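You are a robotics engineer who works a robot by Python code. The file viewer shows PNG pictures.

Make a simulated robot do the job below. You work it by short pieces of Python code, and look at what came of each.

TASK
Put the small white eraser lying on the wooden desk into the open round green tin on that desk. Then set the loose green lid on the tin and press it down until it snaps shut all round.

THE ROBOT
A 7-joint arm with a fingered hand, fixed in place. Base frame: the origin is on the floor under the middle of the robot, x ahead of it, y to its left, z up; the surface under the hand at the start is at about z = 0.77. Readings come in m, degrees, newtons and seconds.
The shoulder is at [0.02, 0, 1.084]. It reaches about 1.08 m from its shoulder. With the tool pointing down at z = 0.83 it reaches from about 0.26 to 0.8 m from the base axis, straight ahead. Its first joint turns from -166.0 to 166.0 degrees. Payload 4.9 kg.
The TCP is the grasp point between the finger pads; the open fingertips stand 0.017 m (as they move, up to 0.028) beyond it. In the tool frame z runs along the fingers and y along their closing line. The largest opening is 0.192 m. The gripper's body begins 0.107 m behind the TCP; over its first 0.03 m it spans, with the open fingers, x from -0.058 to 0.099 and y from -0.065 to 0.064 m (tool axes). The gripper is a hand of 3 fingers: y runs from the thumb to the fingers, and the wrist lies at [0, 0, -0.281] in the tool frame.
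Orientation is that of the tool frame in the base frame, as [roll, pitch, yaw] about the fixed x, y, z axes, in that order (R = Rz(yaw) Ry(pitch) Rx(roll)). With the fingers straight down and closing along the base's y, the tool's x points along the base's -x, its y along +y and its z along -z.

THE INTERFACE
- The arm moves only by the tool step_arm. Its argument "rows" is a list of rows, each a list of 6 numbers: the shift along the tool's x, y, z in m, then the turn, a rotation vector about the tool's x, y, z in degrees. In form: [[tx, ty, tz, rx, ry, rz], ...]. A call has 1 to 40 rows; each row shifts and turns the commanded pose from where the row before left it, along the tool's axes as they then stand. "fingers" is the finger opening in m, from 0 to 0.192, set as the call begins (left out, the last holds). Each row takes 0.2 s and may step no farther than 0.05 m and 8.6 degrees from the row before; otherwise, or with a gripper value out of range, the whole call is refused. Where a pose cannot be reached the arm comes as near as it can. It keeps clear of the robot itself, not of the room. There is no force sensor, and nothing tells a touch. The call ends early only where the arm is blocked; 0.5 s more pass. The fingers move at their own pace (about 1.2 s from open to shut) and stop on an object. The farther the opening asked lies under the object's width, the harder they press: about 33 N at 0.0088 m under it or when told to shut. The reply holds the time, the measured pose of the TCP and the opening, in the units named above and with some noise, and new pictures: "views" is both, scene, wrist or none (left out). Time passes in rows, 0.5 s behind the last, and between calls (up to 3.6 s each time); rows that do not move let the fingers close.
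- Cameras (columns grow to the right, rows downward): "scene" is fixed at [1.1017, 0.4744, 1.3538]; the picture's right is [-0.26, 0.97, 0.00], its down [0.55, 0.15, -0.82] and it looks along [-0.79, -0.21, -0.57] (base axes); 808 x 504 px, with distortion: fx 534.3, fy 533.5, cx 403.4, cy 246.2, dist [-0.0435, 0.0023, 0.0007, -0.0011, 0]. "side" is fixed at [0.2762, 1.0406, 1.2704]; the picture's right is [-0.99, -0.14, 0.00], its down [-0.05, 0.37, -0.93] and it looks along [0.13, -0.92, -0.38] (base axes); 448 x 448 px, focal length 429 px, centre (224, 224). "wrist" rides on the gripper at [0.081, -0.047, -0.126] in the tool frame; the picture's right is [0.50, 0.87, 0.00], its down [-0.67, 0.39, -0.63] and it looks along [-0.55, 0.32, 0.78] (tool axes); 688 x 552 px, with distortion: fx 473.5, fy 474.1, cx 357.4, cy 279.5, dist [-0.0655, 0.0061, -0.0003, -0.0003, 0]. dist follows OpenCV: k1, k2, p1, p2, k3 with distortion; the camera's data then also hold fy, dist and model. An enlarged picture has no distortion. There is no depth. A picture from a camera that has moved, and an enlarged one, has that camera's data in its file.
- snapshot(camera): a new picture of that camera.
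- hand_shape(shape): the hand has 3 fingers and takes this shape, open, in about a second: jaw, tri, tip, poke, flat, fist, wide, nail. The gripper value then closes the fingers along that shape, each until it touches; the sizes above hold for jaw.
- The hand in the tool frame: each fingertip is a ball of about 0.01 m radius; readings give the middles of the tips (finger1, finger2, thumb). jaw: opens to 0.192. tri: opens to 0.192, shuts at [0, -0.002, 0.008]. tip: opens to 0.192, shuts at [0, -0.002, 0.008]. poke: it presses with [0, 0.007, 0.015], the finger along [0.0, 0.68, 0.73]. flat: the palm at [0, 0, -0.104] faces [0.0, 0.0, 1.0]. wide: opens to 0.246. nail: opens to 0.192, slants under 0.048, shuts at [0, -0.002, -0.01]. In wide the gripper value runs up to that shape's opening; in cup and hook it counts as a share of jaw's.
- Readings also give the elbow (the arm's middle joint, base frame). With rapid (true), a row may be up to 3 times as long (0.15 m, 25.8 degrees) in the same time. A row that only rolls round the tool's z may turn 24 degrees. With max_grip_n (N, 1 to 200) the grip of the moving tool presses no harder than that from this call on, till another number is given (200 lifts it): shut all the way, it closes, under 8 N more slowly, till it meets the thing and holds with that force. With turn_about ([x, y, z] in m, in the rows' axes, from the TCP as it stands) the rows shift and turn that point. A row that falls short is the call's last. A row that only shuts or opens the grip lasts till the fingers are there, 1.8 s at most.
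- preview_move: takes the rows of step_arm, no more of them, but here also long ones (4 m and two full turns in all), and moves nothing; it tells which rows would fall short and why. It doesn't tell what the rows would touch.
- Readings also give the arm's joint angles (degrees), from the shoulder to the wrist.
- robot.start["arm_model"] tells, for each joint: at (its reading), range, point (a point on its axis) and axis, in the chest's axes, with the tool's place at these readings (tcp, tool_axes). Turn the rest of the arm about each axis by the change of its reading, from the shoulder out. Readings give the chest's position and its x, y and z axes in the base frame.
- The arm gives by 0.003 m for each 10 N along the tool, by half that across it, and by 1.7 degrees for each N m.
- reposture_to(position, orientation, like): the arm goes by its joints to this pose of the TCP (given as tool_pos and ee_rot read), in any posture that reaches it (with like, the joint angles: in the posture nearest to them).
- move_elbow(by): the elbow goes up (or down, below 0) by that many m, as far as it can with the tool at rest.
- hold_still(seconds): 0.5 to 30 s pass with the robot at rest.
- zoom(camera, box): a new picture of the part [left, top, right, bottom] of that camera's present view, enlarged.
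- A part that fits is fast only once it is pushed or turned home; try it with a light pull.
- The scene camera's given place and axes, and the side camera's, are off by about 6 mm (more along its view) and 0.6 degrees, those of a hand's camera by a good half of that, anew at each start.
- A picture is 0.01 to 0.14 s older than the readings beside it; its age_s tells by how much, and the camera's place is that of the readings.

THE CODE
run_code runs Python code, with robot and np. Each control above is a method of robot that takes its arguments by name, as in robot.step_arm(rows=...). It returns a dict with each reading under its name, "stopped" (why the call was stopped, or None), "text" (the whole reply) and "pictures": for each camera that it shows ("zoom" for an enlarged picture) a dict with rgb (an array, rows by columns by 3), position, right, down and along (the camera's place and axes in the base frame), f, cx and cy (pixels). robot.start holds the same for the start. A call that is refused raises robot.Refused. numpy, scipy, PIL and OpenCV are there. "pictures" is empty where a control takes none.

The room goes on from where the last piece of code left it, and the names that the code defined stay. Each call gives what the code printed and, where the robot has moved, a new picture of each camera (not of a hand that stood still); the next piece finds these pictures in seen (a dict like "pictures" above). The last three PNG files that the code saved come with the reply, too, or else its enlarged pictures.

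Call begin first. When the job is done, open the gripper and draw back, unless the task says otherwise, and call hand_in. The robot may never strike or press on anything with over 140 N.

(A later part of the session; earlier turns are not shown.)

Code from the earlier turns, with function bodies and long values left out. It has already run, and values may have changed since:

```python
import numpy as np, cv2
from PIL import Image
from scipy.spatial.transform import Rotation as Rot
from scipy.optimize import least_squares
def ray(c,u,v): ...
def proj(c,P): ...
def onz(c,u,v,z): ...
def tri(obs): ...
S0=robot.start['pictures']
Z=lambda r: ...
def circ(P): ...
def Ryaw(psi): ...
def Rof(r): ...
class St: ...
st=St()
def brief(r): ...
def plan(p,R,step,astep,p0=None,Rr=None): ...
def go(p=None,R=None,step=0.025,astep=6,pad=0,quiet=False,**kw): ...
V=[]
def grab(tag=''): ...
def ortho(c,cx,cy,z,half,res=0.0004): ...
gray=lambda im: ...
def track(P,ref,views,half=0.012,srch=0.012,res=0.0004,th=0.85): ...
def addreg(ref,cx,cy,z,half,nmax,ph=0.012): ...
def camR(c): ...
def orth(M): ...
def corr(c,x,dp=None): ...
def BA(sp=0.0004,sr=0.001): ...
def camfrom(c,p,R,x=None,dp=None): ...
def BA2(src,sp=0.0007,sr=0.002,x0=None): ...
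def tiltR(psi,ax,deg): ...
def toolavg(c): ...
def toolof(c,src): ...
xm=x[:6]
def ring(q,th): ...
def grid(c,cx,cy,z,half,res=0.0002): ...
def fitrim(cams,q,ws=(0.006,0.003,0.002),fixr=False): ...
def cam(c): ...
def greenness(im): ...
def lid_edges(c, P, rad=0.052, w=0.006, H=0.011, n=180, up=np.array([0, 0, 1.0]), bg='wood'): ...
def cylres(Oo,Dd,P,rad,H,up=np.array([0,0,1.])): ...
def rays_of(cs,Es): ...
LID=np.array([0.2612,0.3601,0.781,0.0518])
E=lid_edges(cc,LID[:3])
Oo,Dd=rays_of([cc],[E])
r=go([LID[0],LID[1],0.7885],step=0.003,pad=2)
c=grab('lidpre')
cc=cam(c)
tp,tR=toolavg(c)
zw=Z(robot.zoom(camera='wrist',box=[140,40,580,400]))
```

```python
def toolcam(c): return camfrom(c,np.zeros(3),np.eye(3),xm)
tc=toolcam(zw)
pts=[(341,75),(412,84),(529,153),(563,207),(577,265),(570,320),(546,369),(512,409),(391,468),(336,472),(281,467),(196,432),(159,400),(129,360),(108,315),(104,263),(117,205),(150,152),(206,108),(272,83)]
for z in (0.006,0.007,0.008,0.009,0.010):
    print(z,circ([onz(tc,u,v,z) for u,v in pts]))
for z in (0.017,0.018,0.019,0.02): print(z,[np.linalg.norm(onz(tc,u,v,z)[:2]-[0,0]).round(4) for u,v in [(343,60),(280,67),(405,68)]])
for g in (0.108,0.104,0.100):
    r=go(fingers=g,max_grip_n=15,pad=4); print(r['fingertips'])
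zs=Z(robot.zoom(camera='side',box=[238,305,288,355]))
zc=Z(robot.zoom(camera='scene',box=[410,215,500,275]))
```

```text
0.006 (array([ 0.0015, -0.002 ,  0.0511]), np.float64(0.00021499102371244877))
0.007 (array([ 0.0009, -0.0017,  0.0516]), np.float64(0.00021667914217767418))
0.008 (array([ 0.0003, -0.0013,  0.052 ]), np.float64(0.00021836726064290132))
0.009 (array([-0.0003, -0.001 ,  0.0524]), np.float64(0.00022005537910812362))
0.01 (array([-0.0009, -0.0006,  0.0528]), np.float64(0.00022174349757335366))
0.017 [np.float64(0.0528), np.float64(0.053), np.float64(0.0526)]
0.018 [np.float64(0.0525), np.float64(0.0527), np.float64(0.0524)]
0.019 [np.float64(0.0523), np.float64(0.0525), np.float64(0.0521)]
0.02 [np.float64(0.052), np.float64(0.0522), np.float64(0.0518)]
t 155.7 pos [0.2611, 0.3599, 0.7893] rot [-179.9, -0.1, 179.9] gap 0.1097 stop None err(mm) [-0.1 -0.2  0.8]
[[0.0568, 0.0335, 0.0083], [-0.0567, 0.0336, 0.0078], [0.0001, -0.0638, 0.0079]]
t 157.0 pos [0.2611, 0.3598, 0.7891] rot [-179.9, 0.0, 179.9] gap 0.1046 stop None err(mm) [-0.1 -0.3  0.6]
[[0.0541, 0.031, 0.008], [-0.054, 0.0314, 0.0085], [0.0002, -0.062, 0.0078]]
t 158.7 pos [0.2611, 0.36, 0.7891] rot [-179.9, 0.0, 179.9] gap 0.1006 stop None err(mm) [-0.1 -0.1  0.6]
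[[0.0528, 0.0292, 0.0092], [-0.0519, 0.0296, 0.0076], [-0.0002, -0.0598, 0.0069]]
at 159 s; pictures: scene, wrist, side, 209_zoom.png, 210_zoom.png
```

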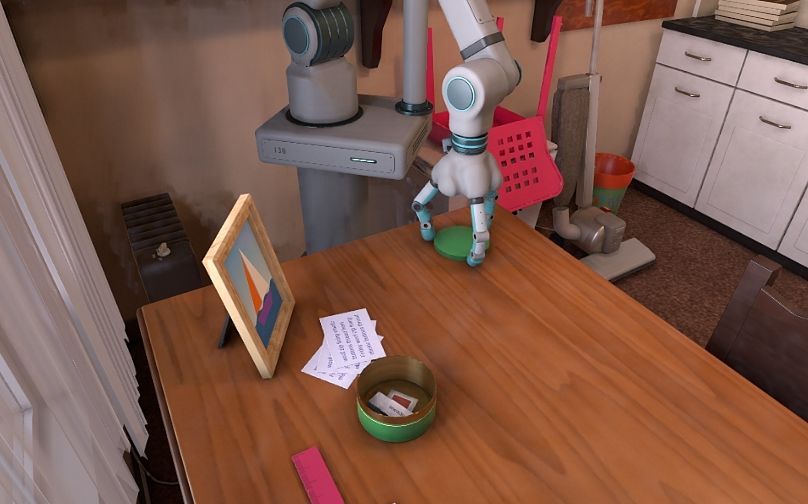

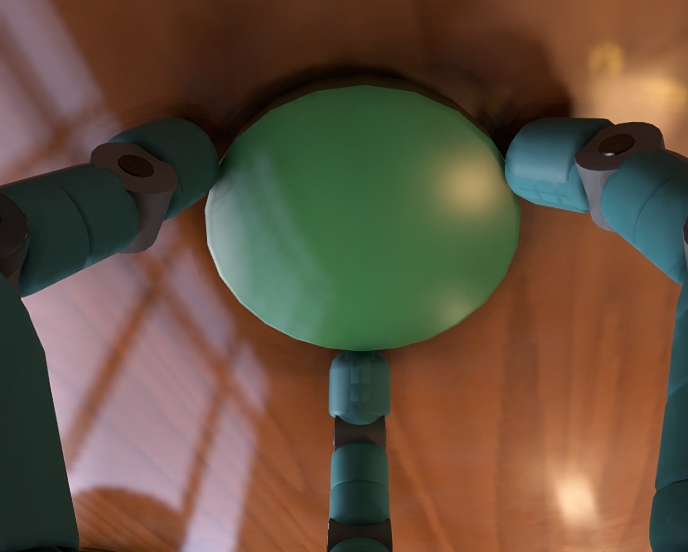

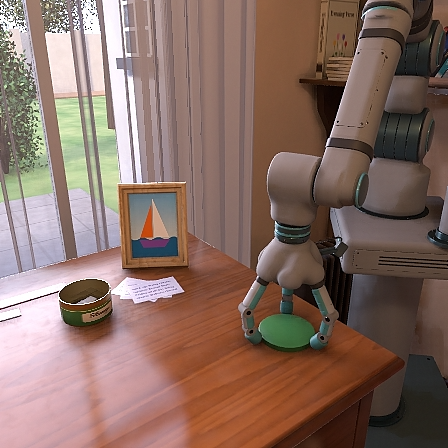

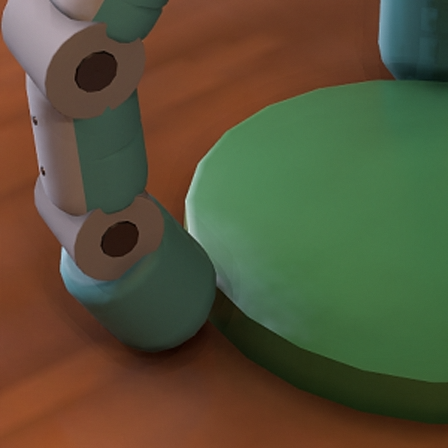

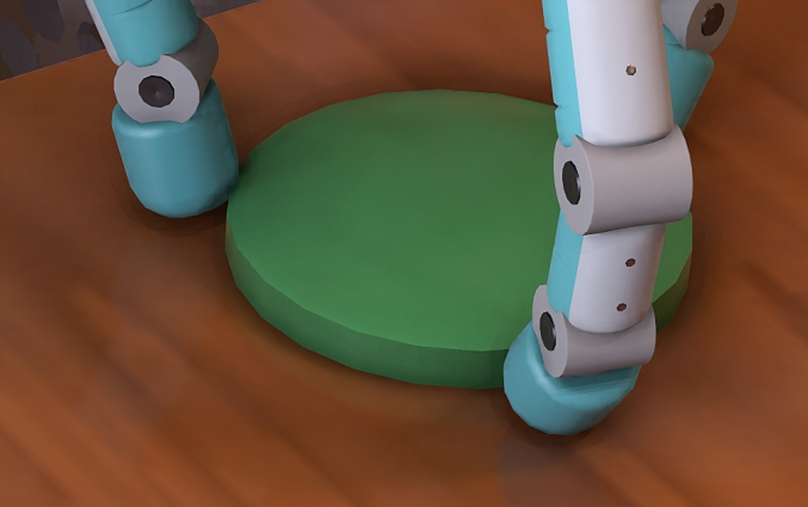

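```python
def zs_(box=[238,300,338,360]): return Z(robot.zoom(camera='side',box=box))['rgb']
r=go([LID[0],LID[1],0.7875],pad=1)
r=go(fingers=0.096,max_grip_n=20,pad=4); print(r['fingertips'])
ims=[zs_([238,305,298,365])]
for z in (0.789,0.790,0.791,0.793,0.796):
    r=go([LID[0],LID[1],z],step=0.001,pad=1); print(r['fingertips']); ims.append(zs_([238,305,298,365]))
Image.fromarray(np.vstack([np.hstack(ims[:3]),np.hstack(ims[3:])])).save('lift.png')
```

```text
t 159.6 pos [0.2627, 0.3617, 0.7893] rot [-179.8, 0.0, 179.9] gap 0.1004 stop None err(mm) [1.5 1.6 1.8]
t 160.8 pos [0.2626, 0.3617, 0.7891] rot [-179.8, 0.0, 179.9] gap 0.0996 stop None err(mm) [1.4 1.6 1.6]
[[0.0513, 0.029, 0.0077], [-0.0519, 0.0296, 0.0076], [-0.0004, -0.0586, 0.0067]]
t 161.5 pos [0.2625, 0.3617, 0.7895] rot [-179.8, -0.1, 179.7] gap 0.0995 stop None err(mm) [1.3 1.6 0.5]
[[0.0513, 0.029, 0.0077], [-0.0513, 0.0302, 0.007], [-0.0004, -0.0586, 0.0067]]
t 162.3 pos [0.2614, 0.3625, 0.7911] rot [-179.9, 0.0, 179.7] gap 0.0977 stop None err(mm) [0.2 2.4 1.1]
[[0.0502, 0.0289, 0.0073], [-0.0499, 0.0291, 0.0075], [-0.0002, -0.0589, 0.007]]
t 163.2 pos [0.2612, 0.3624, 0.7918] rot [-179.9, 0.0, 179.7] gap 0.0963 stop None err(mm) [0.  2.3 0.8]
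[[0.0497, 0.028, 0.0076], [-0.049, 0.0272, 0.0066], [-0.0002, -0.0589, 0.007]]
t 164.3 pos [0.2629, 0.3608, 0.7929] rot [-179.9, -0.1, 179.7] gap 0.0947 stop None err(mm) [ 1.7  0.7 -0.1]
[[0.0493, 0.0266, 0.0069], [-0.049, 0.0272, 0.0066], [-0.0003, -0.0569, 0.0078]]
t 165.4 pos [0.2611, 0.3619, 0.797] rot [-179.9, -0.1, 179.7] gap 0.094 stop None err(mm) [-0.1  1.8  1. ]
[[0.0489, 0.028, 0.0074], [-0.0493, 0.0282, 0.0075], [-0.0003, -0.0569, 0.0078]]
at 165 s; pictures: scene, wrist, side, lift.png
```

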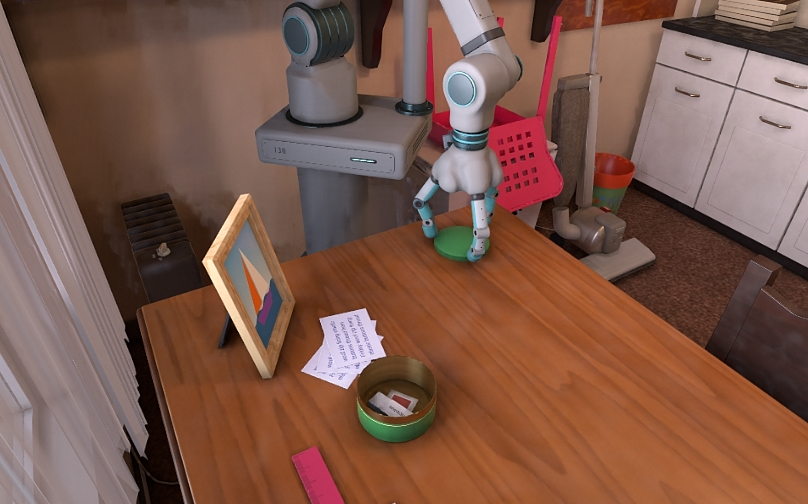

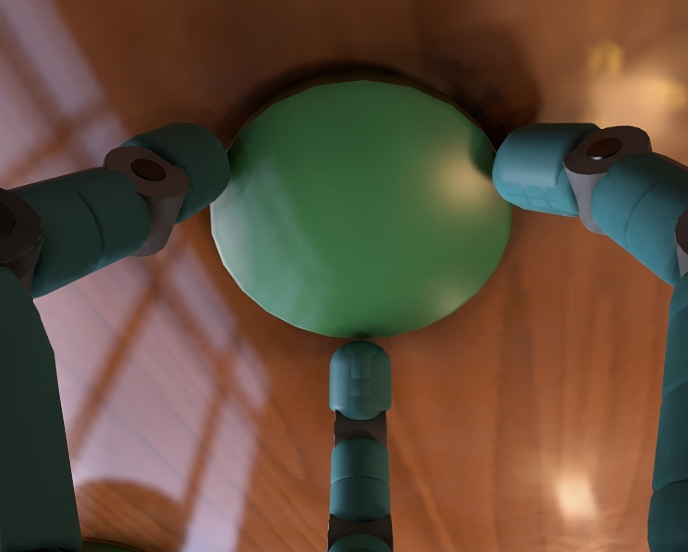

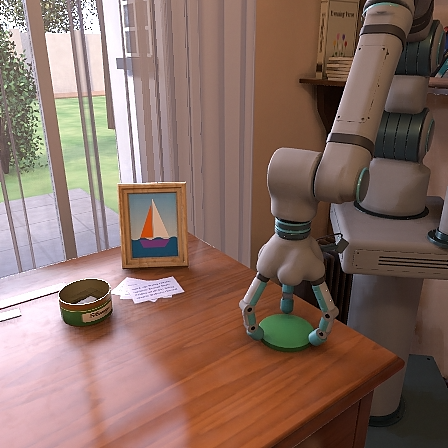

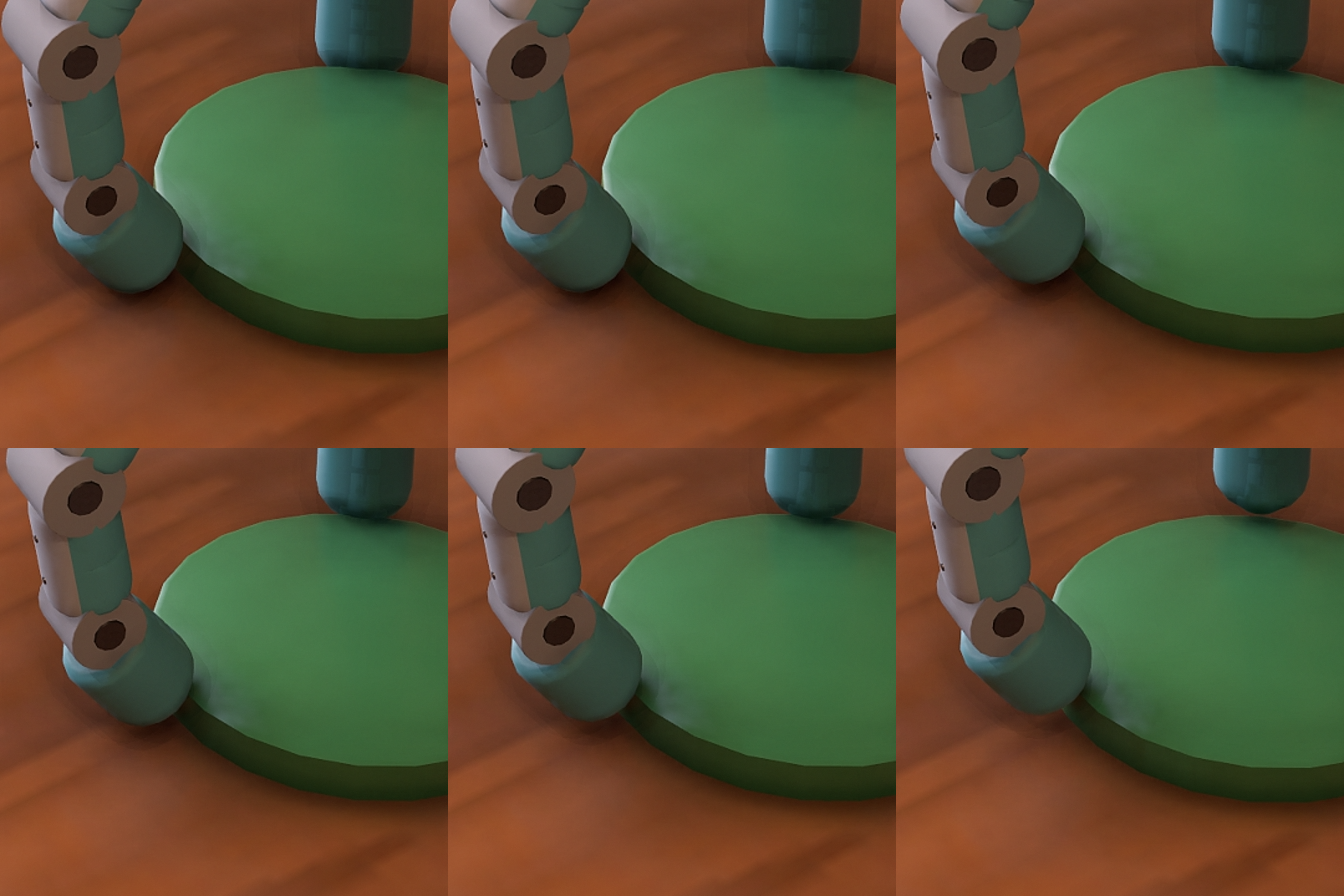

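```python
go([LID[0]+0.06,LID[1],0.90],fingers=0.12,max_grip_n=200,step=0.02)
go([0.40,0.38,0.93],-38)
def boxat(c,P,h):
    u,v=proj(c,np.array(P))[0]; return [int(u-h),int(v-h),int(u+h),int(v+h)]
bx=boxat(S0['side'],st.p+[0,0,0.045],75); print(bx)
ims=[]
for sh,gs in (('wide',(0.246,0.15,0.104)),('flat',(0.192,0.104,0.05)),('poke',(0.192,0.104,0.05))):
    r=robot.hand_shape(shape=sh); print(sh,r['finger_gap'],r['fingertips'])
    row=[]
    for g in gs:
        try:
            r=go(fingers=g,pad=5,quiet=True); print(' ',g,r['finger_gap'],r['fingertips'])
        except robot.Refused as e: print(e)
        row.append(zs_(bx))
    ims.append(np.hstack(row))
Image.fromarray(np.vstack(ims)).save('shapes.png')
```

```text
t 167.2 pos [0.323, 0.3629, 0.9009] rot [-179.9, -0.2, 179.7] gap 0.1189 stop None err(mm) [1.8 2.8 0.9]
t 169.0 pos [0.4006, 0.3799, 0.9311] rot [-179.8, -0.1, 141.8] gap 0.1189 stop None err(mm) [ 0.6 -0.1  1.1]
[133, 160, 283, 310]
wide 0.2356 [[0.1148, 0.0664, -0.0108], [-0.1145, 0.0659, -0.0087], [0.0004, -0.1301, -0.0092]]
  0.246 0.2455 [[0.1155, 0.0676, -0.0098], [-0.1161, 0.0667, -0.0091], [0.0, -0.1331, -0.0121]]
  0.15 0.1469 [[0.0731, 0.0424, 0.0081], [-0.0729, 0.0425, 0.0077], [-0.0005, -0.0844, 0.0082]]
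  0.104 0.1029 [[0.0528, 0.0312, 0.0081], [-0.0532, 0.0321, 0.0078], [0.0, -0.0606, 0.008]]
flat 0.1845 [[0.0223, 0.02, 0.0183], [-0.0251, 0.0133, 0.0182], [-0.0006, 0.0319, -0.0099]]
  0.192 0.0 [[0.0214, 0.0185, 0.0199], [-0.0242, 0.0129, 0.0186], [0.0001, 0.0351, -0.0126]]
  0.104 0.0 [[0.0214, 0.0185, 0.0199], [-0.0242, 0.0129, 0.0186], [0.0001, 0.0351, -0.0126]]
  0.05 0.0 [[0.0214, 0.0185, 0.0199], [-0.0242, 0.0129, 0.0186], [0.0001, 0.0351, -0.0126]]
poke 0.0 [[0.0232, 0.0134, -0.0355], [-0.023, 0.0132, -0.0385], [0.0001, 0.0006, 0.0069]]
  0.192 0.0 [[0.0254, 0.0138, -0.0383], [-0.0247, 0.0153, -0.0388], [0.0002, -0.0006, 0.0078]]
  0.104 0.0 [[0.0254, 0.0138, -0.0383], [-0.0247, 0.0153, -0.0388], [0.0002, -0.0006, 0.0078]]
  0.05 0.0 [[0.0254, 0.0138, -0.0383], [-0.0247, 0.0153, -0.0388], [0.0002, -0.0006, 0.0078]]
at 207 s; pictures: scene, wrist, side, shapes.png
```

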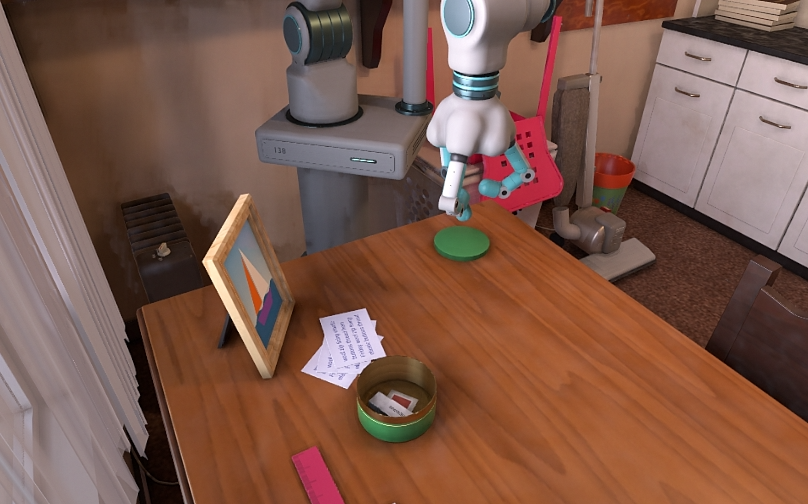

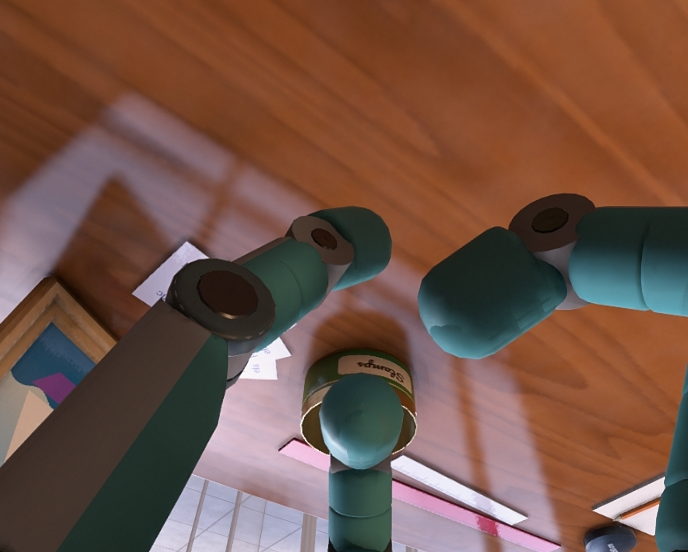

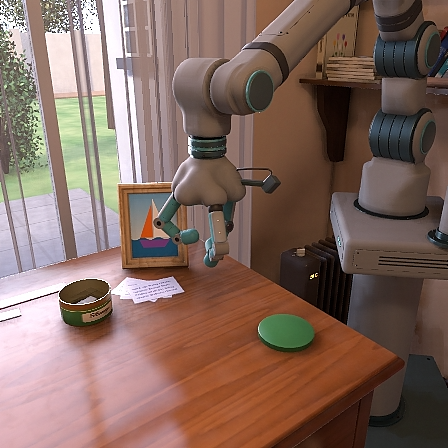

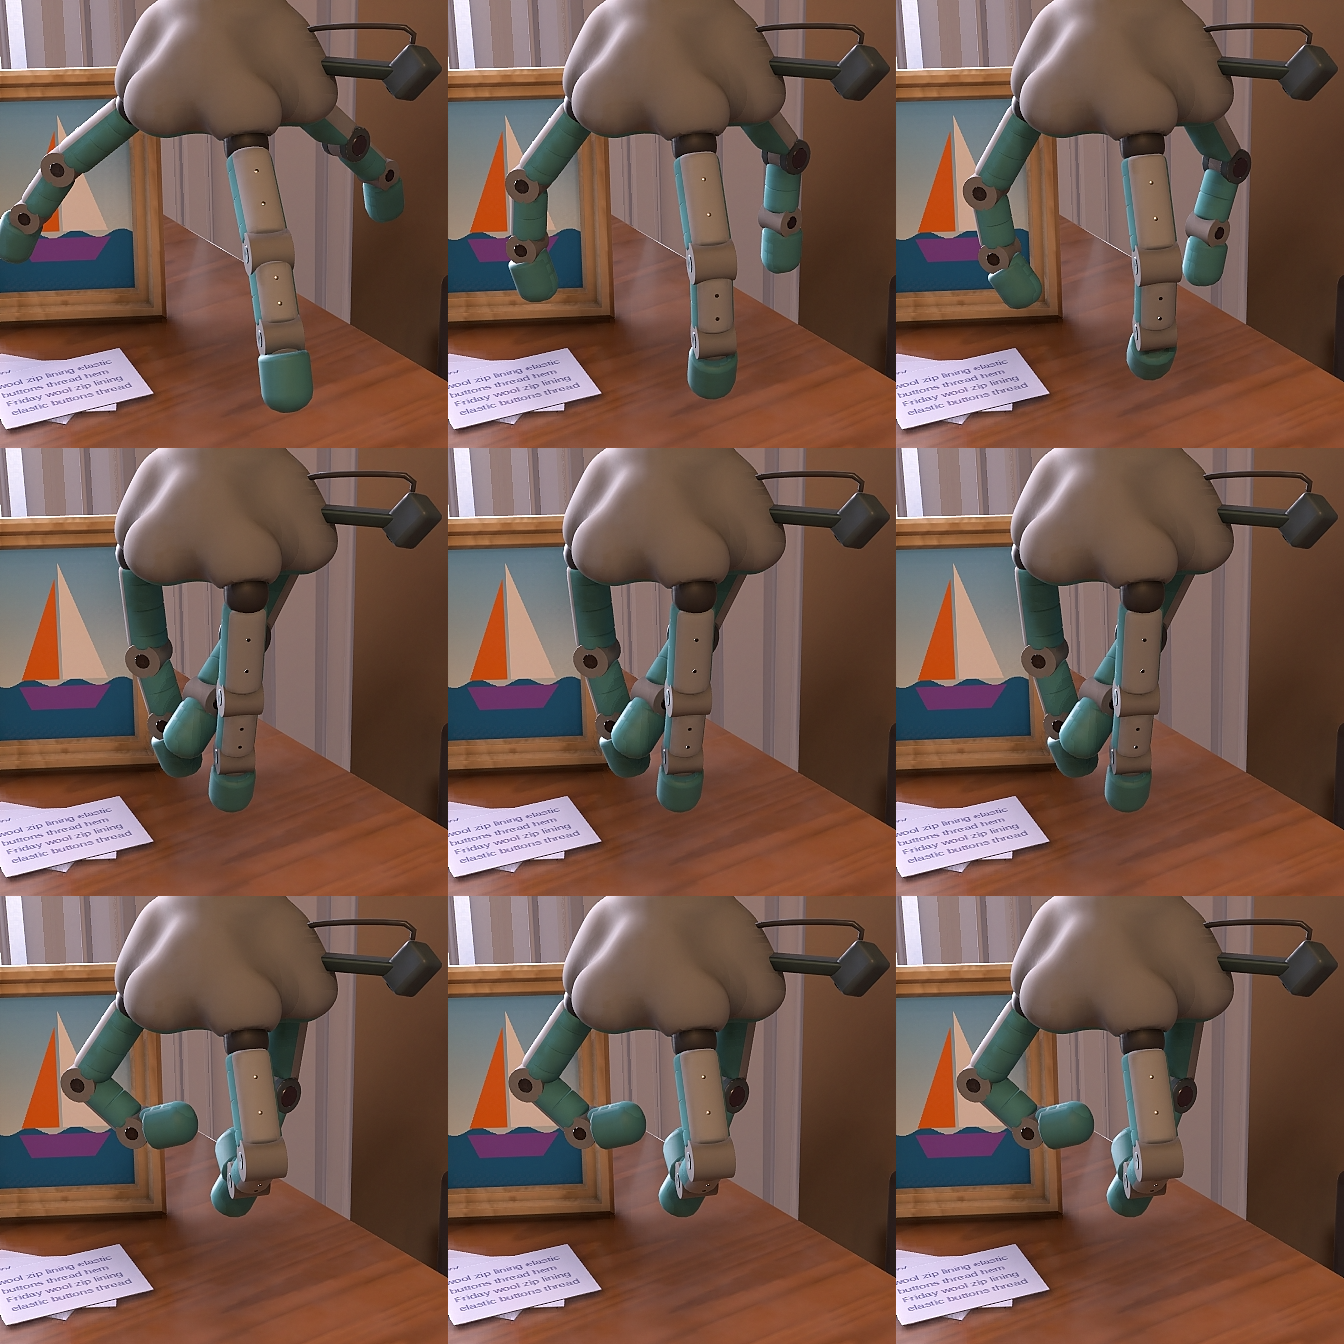

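```python
r=robot.hand_shape(shape='jaw')
r=go([0.33,0.55,1.10],0,fingers=0.102,step=0.03)
# finger1 at tool (0.866,0.5); turn so that its plane is square to the side camera
vd=st.p-S0['side']['position']; az=np.degrees(np.arctan2(vd[1],vd[0])); print(az)
psi=(az+90)-30   # finger2 direction in base = 30+psi
r=go(R=psi,pad=3); print(psi,r['fingertips'])
tips=np.array(r['fingertips'])@st.R.T+st.p; print(tips)
bx=boxat(S0['side'],tips[1]+[0,0,0.008],36); zp=Z(robot.zoom(camera='side',box=bx))
print(zp['f'],np.linalg.norm(tips[1]-zp['position']),(tips[1]-zp['position']))
```

```text
t 210.0 pos [0.3285, 0.552, 1.1] rot [-179.7, 0.2, -179.9] gap 0.1013 stop None err(mm) [-1.5  2.   0. ]
-83.74185710807424
t 211.4 pos [0.3314, 0.5517, 1.1009] rot [180.0, 0.0, 156.2] gap 0.1014 stop None err(mm) [1.4 1.7 0.9]
-23.741857108074242 [[0.0518, 0.0299, 0.0078], [-0.0524, 0.03, 0.0082], [0.0005, -0.0618, 0.0082]]
[[0.2946 0.5982 1.0922]
 [0.39   0.5564 1.0918]
 [0.3047 0.4936 1.0918]]
2671.8 0.5285290207808578 [ 0.1138 -0.4842 -0.1786]
at 211 s; pictures: scene, wrist, side, 253_zoom.png
```

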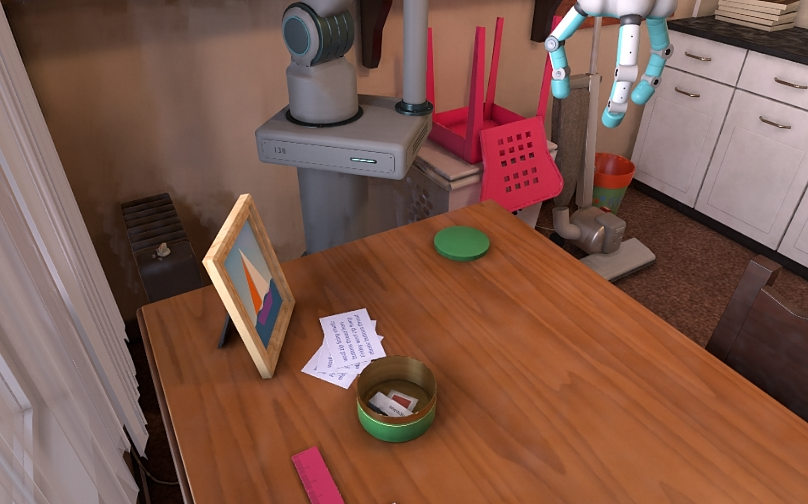

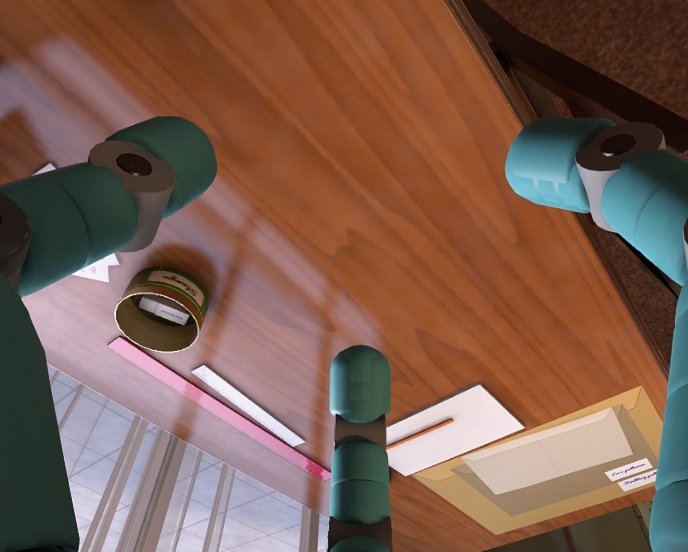

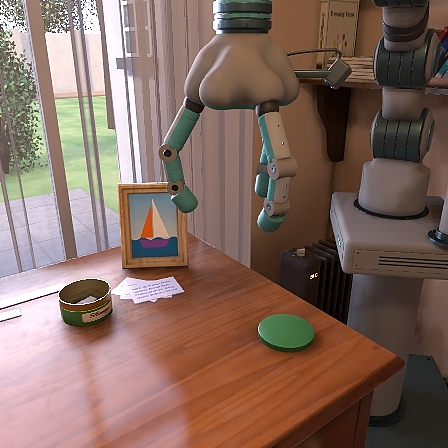

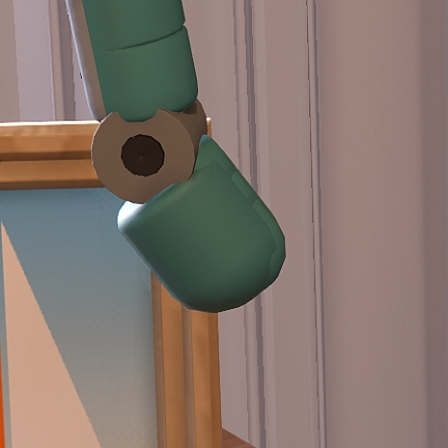

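```python
r=robot.hand_shape(shape='nail')
go([LID[0],LID[1]+0.001,0.86],0,fingers=0.114,step=0.03)
go([LID[0],LID[1]+0.001,0.795],step=0.012,pad=1)
r=go([LID[0],LID[1]+0.001,0.784],step=0.003,pad=1); print(r['fingertips'])
r=go(fingers=0.0,max_grip_n=7,pad=6); print(r['fingertips'])
ims=[zs_([238,305,298,365])]
r=go([LID[0],LID[1]+0.001,0.789],step=0.005,pad=0); print(r['fingertips']); ims.append(zs_([238,305,298,365]))
r=go([LID[0],LID[1]+0.001,0.792],step=0.005,pad=0); print(r['fingertips']); ims.append(zs_([238,305,298,365]))
Image.fromarray(np.hstack(ims)).save('lift.png')
```

```text
t 215.0 pos [0.2608, 0.3603, 0.8632] rot [179.9, -0.1, 179.9] gap 0.113 stop None err(mm) [-0.4 -0.8  3.2]
t 216.6 pos [0.2621, 0.3632, 0.7969] rot [-180.0, -0.2, 179.8] gap 0.1131 stop None err(mm) [0.9 2.1 1.9]
t 217.8 pos [0.2616, 0.3635, 0.7892] rot [179.6, 0.0, 179.9] gap 0.1131 stop None err(mm) [0.4 2.4 5.2]
[[0.058, 0.0319, 0.0072], [-0.0567, 0.0323, 0.0074], [0.0003, -0.066, 0.0064]]
t 219.5 pos [0.2634, 0.3661, 0.7881] rot [179.6, 0.1, 179.9] gap 0.0996 stop None err(mm) [2.2 5.  4.1]
[[0.0511, 0.029, 0.0064], [-0.0517, 0.0296, 0.0066], [-0.0001, -0.0593, 0.0084]]
t 220.1 pos [0.2613, 0.3629, 0.7903] rot [179.9, 0.1, 179.9] gap 0.0987 stop None err(mm) [0.1 1.8 1.3]
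[[0.0511, 0.029, 0.0064], [-0.0512, 0.0304, 0.0071], [-0.0001, -0.0593, 0.0071]]
t 220.7 pos [0.2613, 0.3644, 0.7933] rot [179.9, 0.0, 179.9] gap 0.095 stop None err(mm) [0.1 3.3 1.3]
[[0.0488, 0.0278, 0.0074], [-0.0475, 0.0289, 0.0077], [0.0002, -0.0576, 0.0066]]
at 221 s; pictures: scene, wrist, side, lift.png
```

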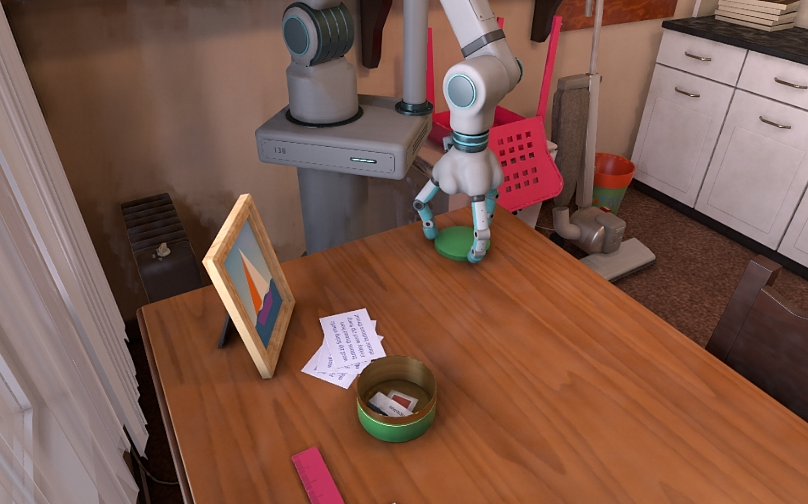

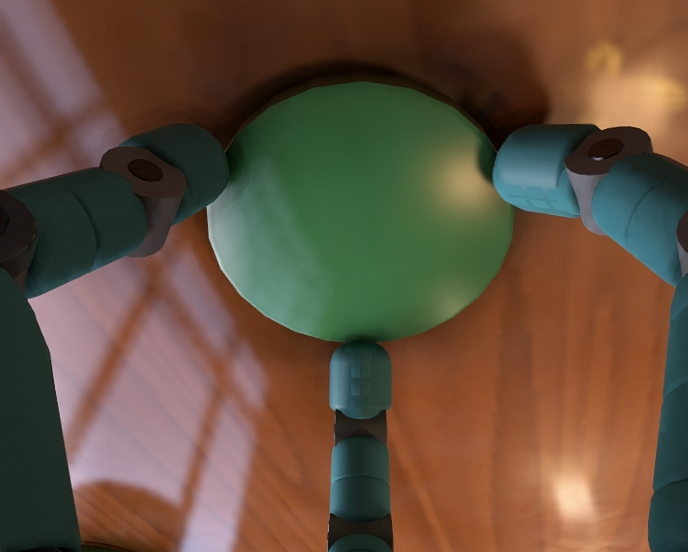

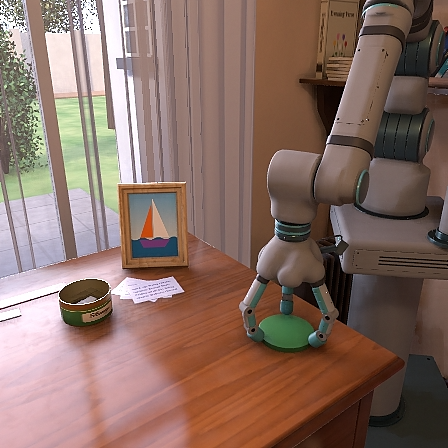

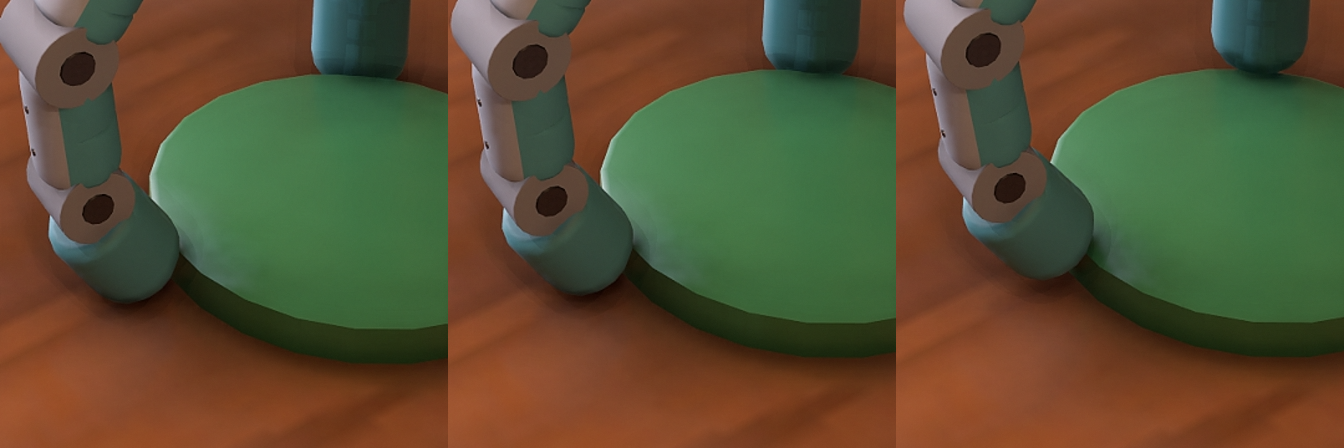

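```python
go(fingers=0.115,max_grip_n=200,pad=2)
go([LID[0],LID[1],0.86],step=0.015)
r=robot.hand_shape(shape='jaw')
n2=len(V)
go([0.27,0.42,0.90],60,fingers=0.19); grab('edge')
go([0.27,0.42,0.90],100); grab('edge')
go([0.27,0.52,0.90],-30,astep=8); grab('edge')
go([0.27,0.55,0.88],-90,astep=8); grab('edge')
def gridimg(c,cx,cy,z,half,res=0.0006,stp=0.05):
    I,_=ortho(c,cx,cy,z,half,res); I=I.copy(); n=(I.shape[0]-1)/2
    for x in np.arange(np.ceil((cx-half)/stp)*stp,cx+half,stp):
        for y in np.arange(np.ceil((cy-half)/stp)*stp,cy+half,stp):
            cv2.drawMarker(I,(int(round(n+(x-cx)/res)),int(round(n-(y-cy)/res))),(0,255,255),cv2.MARKER_CROSS,7)
        cv2.putText(I,'%.2f'%x,(int(n+(x-cx)/res)-15,12),0,0.4,(255,255,0))
    for y in np.arange(np.ceil((cy-half)/stp)*stp,cy+half,stp): cv2.putText(I,'%.2f'%y,(0,int(n-(y-cy)/res)+4),0,0.4,(255,255,0))
    return I
G=[gridimg(cam(c),0.25,0.45,0.7715,0.2) for c in V[n2:]]
Image.fromarray(np.vstack([np.hstack(G[:2]),np.hstack(G[2:])])).save('edge.png')
zz=robot.zoom(camera='side',box=[300,320,420,440])
```

```text
t 222.1 pos [0.2614, 0.3624, 0.7919] rot [179.9, 0.0, 179.9] gap 0.115 stop None err(mm) [ 0.2  1.3 -0.1]
t 223.5 pos [0.2609, 0.3611, 0.8597] rot [179.9, 0.0, 179.9] gap 0.115 stop None err(mm) [-0.3  1.  -0.3]
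t 226.9 pos [0.2689, 0.4225, 0.9019] rot [179.8, 0.1, -120.1] gap 0.1889 stop None err(mm) [-1.1  2.5  1.9]
t 229.2 pos [0.2703, 0.4209, 0.9013] rot [179.8, -0.1, -80.0] gap 0.1889 stop None err(mm) [0.3 0.9 1.3]
t 233.5 pos [0.2699, 0.5211, 0.9003] rot [-179.7, 0.1, 149.5] gap 0.1889 stop None err(mm) [-0.1  1.1  0.3]
t 236.2 pos [0.2707, 0.5513, 0.8799] rot [-179.8, 0.0, 89.5] gap 0.1889 stop None err(mm) [ 0.7  1.3 -0.1]
at 237 s; pictures: scene, wrist, side, edge.png
```

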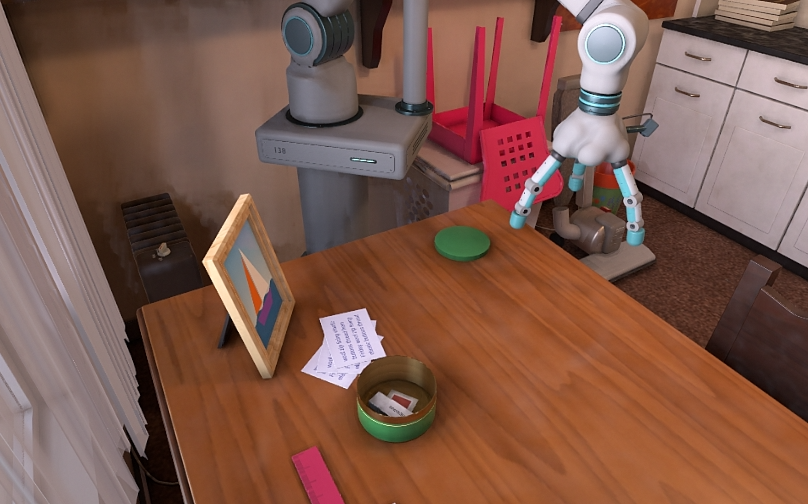

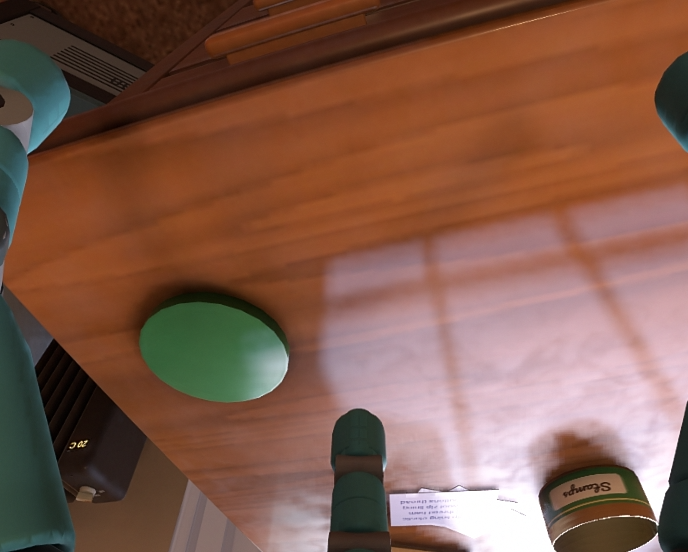

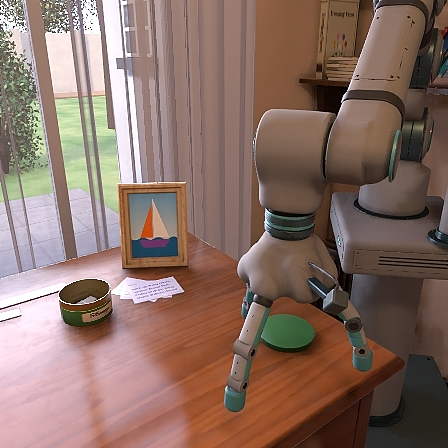

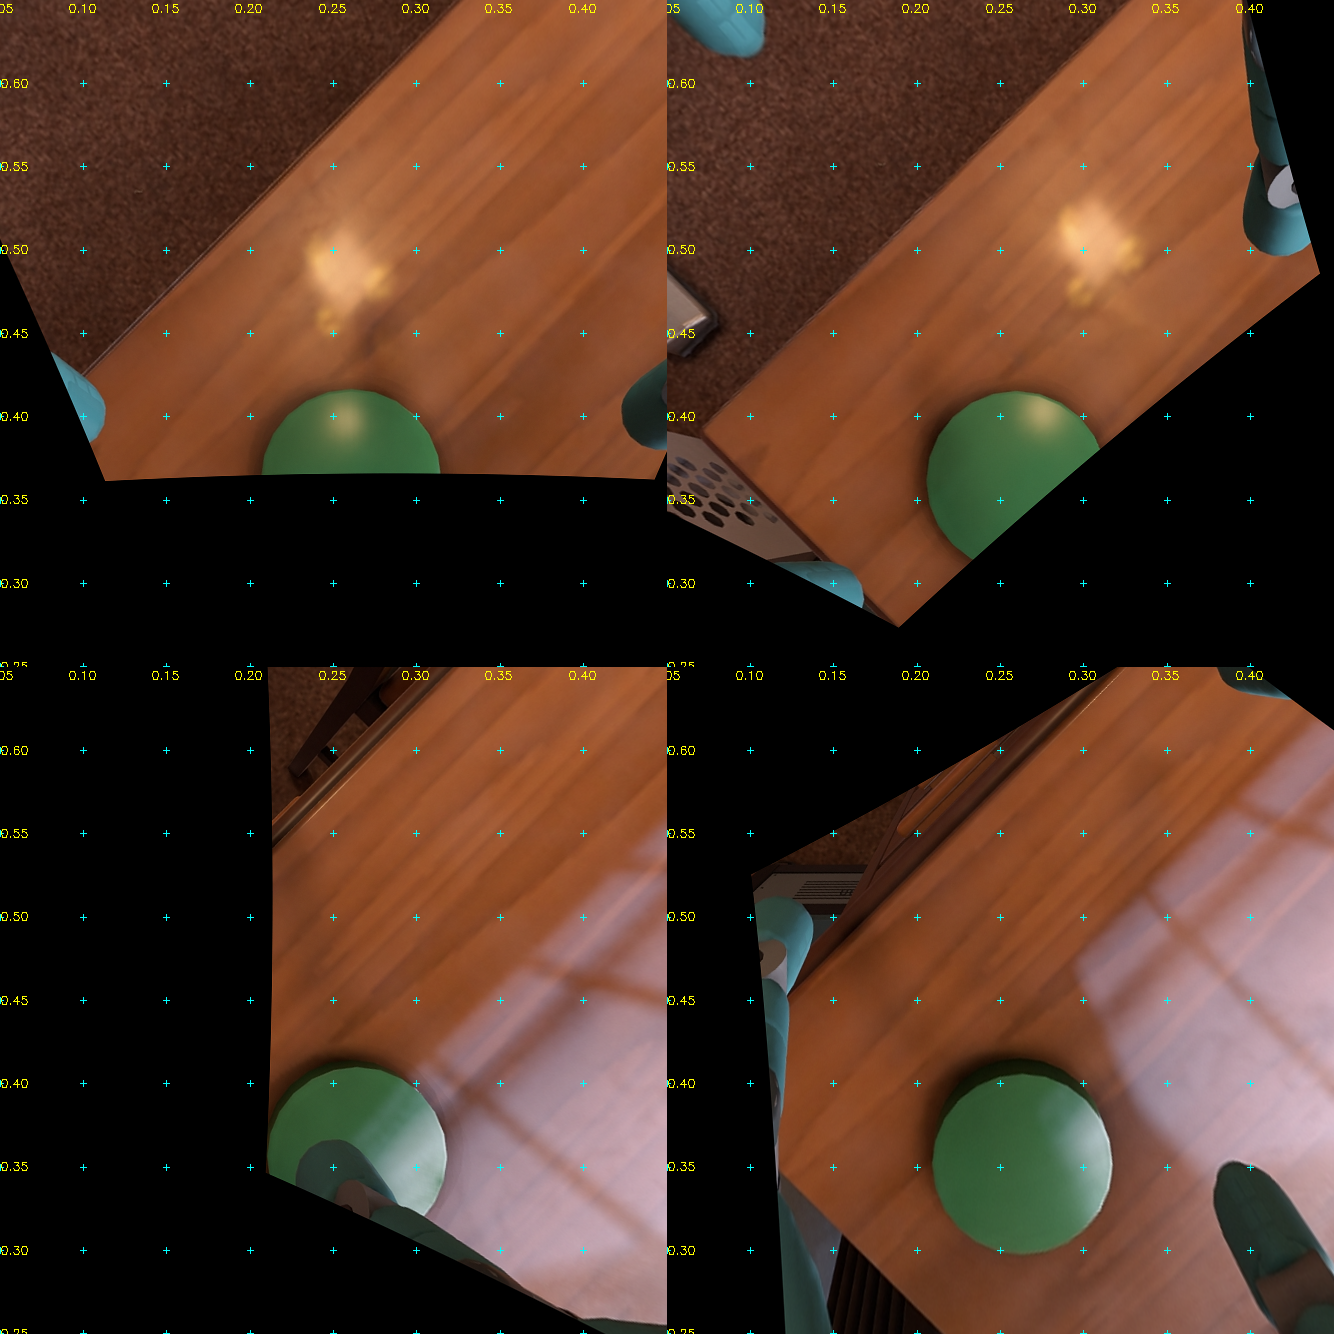

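```python
go([0.25,0.44,0.90],-134.7,astep=8); c=grab('edge')
go([0.17,0.50,0.88],-134.7); c=grab('edge')
zz=robot.zoom(camera='side',box=[350,330,425,405])
zz2=robot.zoom(camera='scene',box=[120,280,200,340])
go([0.19,0.48,0.87],-190,astep=8); c=grab('edge'); print(c['j'])
```

```text
t 238.4 pos [0.2502, 0.4404, 0.8999] rot [-179.8, -0.2, 45.2] gap 0.1889 stop None err(mm) [ 0.2  0.4 -0.1]
t 240.2 pos [0.1734, 0.5024, 0.8817] rot [180.0, -0.1, 45.4] gap 0.1889 stop None err(mm) [3.4 2.4 1.7]
t 242.8 pos [0.1905, 0.4807, 0.8718] rot [180.0, 1.0, -5.8] gap 0.1889 stop None err(mm) [0.5 0.7 1.8]
[-77.6, 21.5, 0.0, 110.5, 1.3, 48.2, 172.5]
at 243 s; pictures: scene, wrist, side, 289_zoom.png, 290_zoom.png
```

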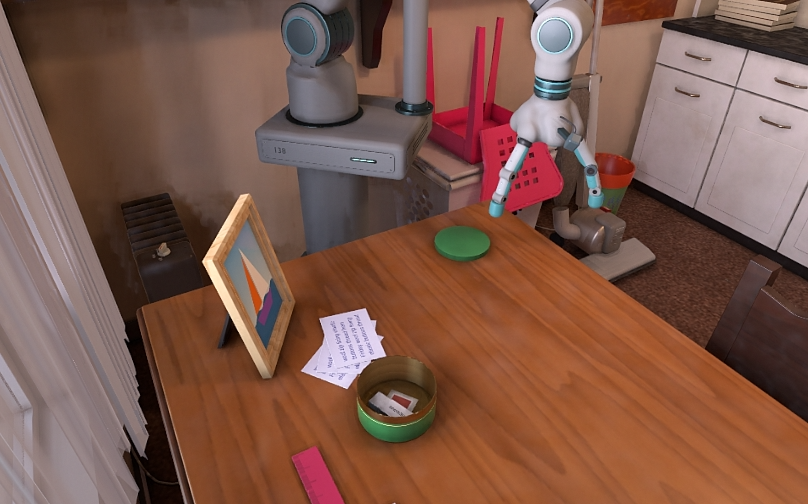

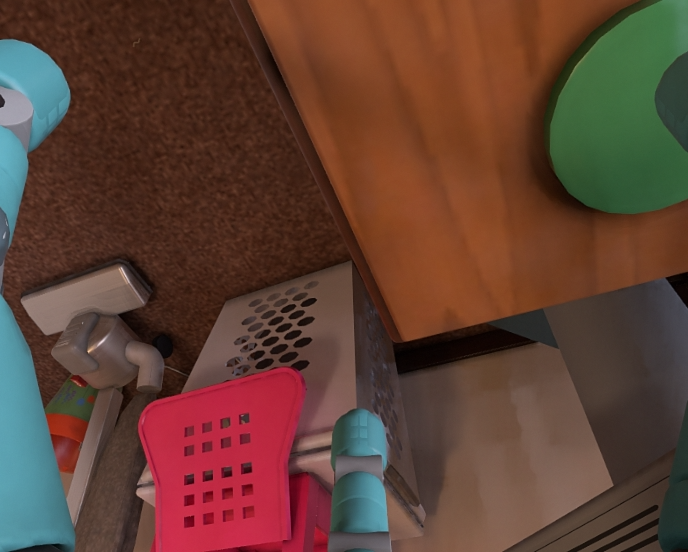

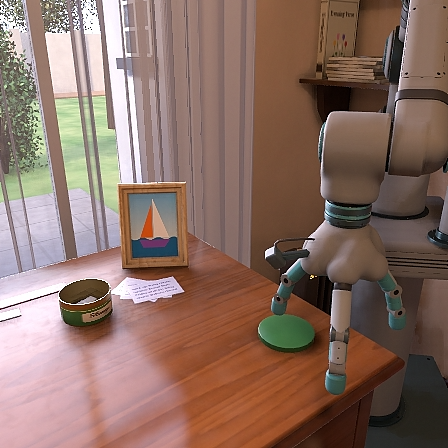

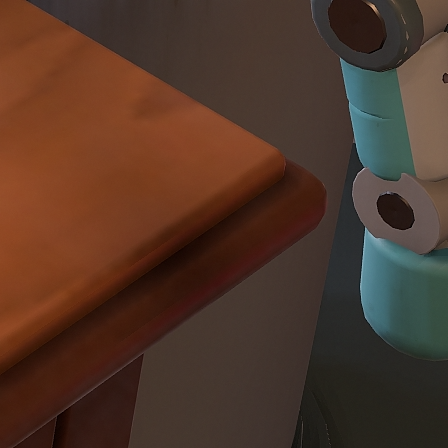

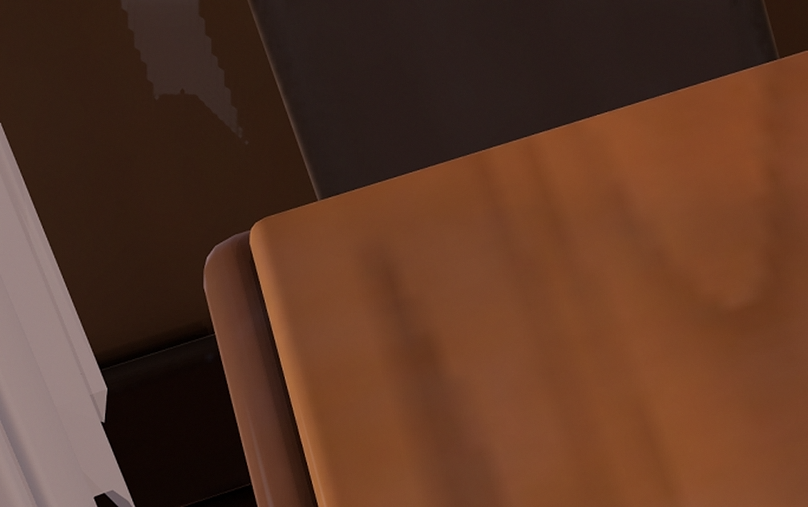

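```python
def eul(R): return [float(a) for a in Rot.from_matrix(R).as_euler('xyz',degrees=True)]
def repost(p,R,like=None):
    R=Ryaw(R) if np.isscalar(R) else R
    r=robot.reposture_to(position=[float(a) for a in p],orientation=eul(R),like=like or st.last['joint angles'])
    st.p=np.array(p,float); st.R=R; st.last=r; brief(r); print(r['joint angles']); return r
PSI_L=-134.7
repost([0.2615,0.362,0.90],PSI_L,like=[-64,5,20,105,0,50,110])
go([0.2615,0.362,0.86],fingers=0.125); c=grab('lid3'); cc=cam(c)
E=lid_edges(cc,np.array([0.2615,0.362,0.781])); Oo,Dd=rays_of([cc],[E])
r=least_squares(lambda y:cylres(Oo,Dd,np.r_[y,0.781],0.0518,0.010),[0.2615,0.362],loss='soft_l1',f_scale=0.0003); print(len(E),r.x,np.median(np.abs(r.fun)))
L2=r.x
# edge line from the two ortho views
ce=cam(V[n2]); 
EDGE_P=np.array([0.071,0.393]); EDGE_N=np.array([-np.sin(np.radians(45.3)),np.cos(np.radians(45.3))])
print('lid to edge',(EDGE_P-L2)@EDGE_N)
go([*L2,0.795],step=0.012); go([*L2,0.7895],step=0.003)
r=go(fingers=0.104,pad=2); print(r['fingertips'])
```

```text
t 245.6 pos [0.2623, 0.3617, 0.9] rot [-179.9, -0.2, 45.3] gap 0.1889 stop None err(mm) [ 0.8 -0.3  0. ]
[-65.2, -3.1, 20.6, 113.0, 0.1, 49.2, 109.9]
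t 246.5 pos [0.2618, 0.3625, 0.8611] rot [-180.0, 0.2, 45.2] gap 0.1523 stop None err(mm) [0.3 0.5 1.1]
111 [0.2618 0.3625] 0.0003130800611483714
lid to edge 0.15712248816377294
t 248.6 pos [0.2611, 0.3621, 0.7946] rot [-180.0, 0.2, 45.2] gap 0.125 stop None err(mm) [-0.7 -0.4 -0.4]
t 249.4 pos [0.2615, 0.3616, 0.7888] rot [-180.0, 0.1, 45.2] gap 0.125 stop None err(mm) [-0.3 -0.9 -0.7]
t 251.0 pos [0.2614, 0.3615, 0.7888] rot [-180.0, 0.1, 45.2] gap 0.1045 stop None err(mm) [-0.4 -1.  -0.7]
[[0.0542, 0.0313, 0.008], [-0.0539, 0.0318, 0.0083], [0.0005, -0.0624, 0.0083]]
at 251 s; pictures: scene, wrist, side
```

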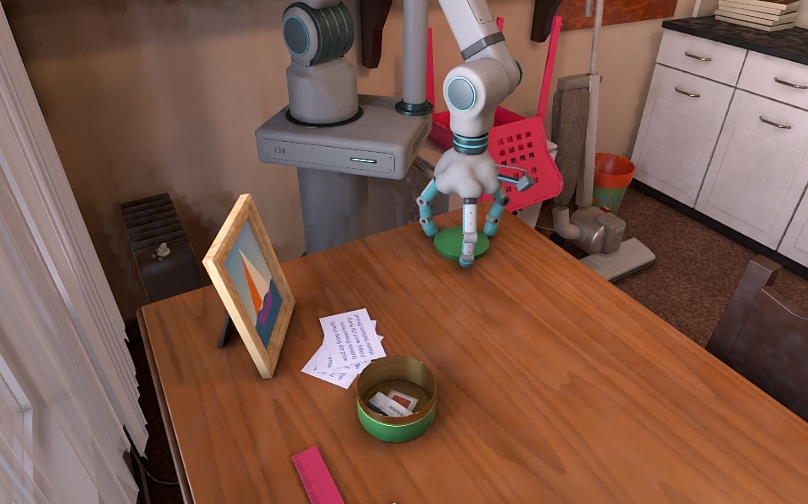

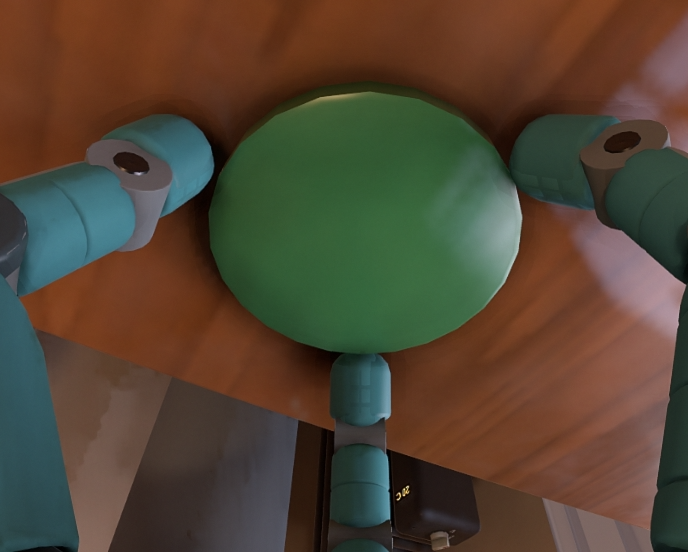

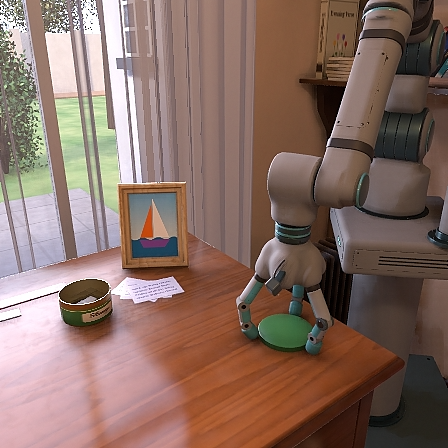

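```python
def dedge(xy): return float((EDGE_P-np.array(xy)[:2])@EDGE_N)
tgt=L2+EDGE_N*(dedge(L2)-0.06)
r=go([*tgt,0.7897],step=0.005,pad=2); print(r['fingertips'])
c=grab('drag'); cc=cam(c)
E=lid_edges(cc,np.r_[tgt,0.781]); Oo,Dd=rays_of([cc],[E])
r=least_squares(lambda y:cylres(Oo,Dd,np.r_[y,0.781],0.0518,0.010),tgt,loss='soft_l1',f_scale=0.0003); print(len(E),r.x,tgt,dedge(r.x))
zz=robot.zoom(camera='side',box=boxat(S0['side'],st.p,60))
```

```text
t 255.5 pos [0.191, 0.4304, 0.7891] rot [179.9, 0.1, 45.2] gap 0.1037 stop None err(mm) [-1.8 -0.4 -0.6]
[[0.0531, 0.0302, 0.0075], [-0.0539, 0.0318, 0.0083], [0.0005, -0.0624, 0.0083]]
86 [0.1925 0.4293] [0.1928 0.4308] 0.060849009057999066
at 256 s; pictures: scene, wrist, side, 306_zoom.png
```

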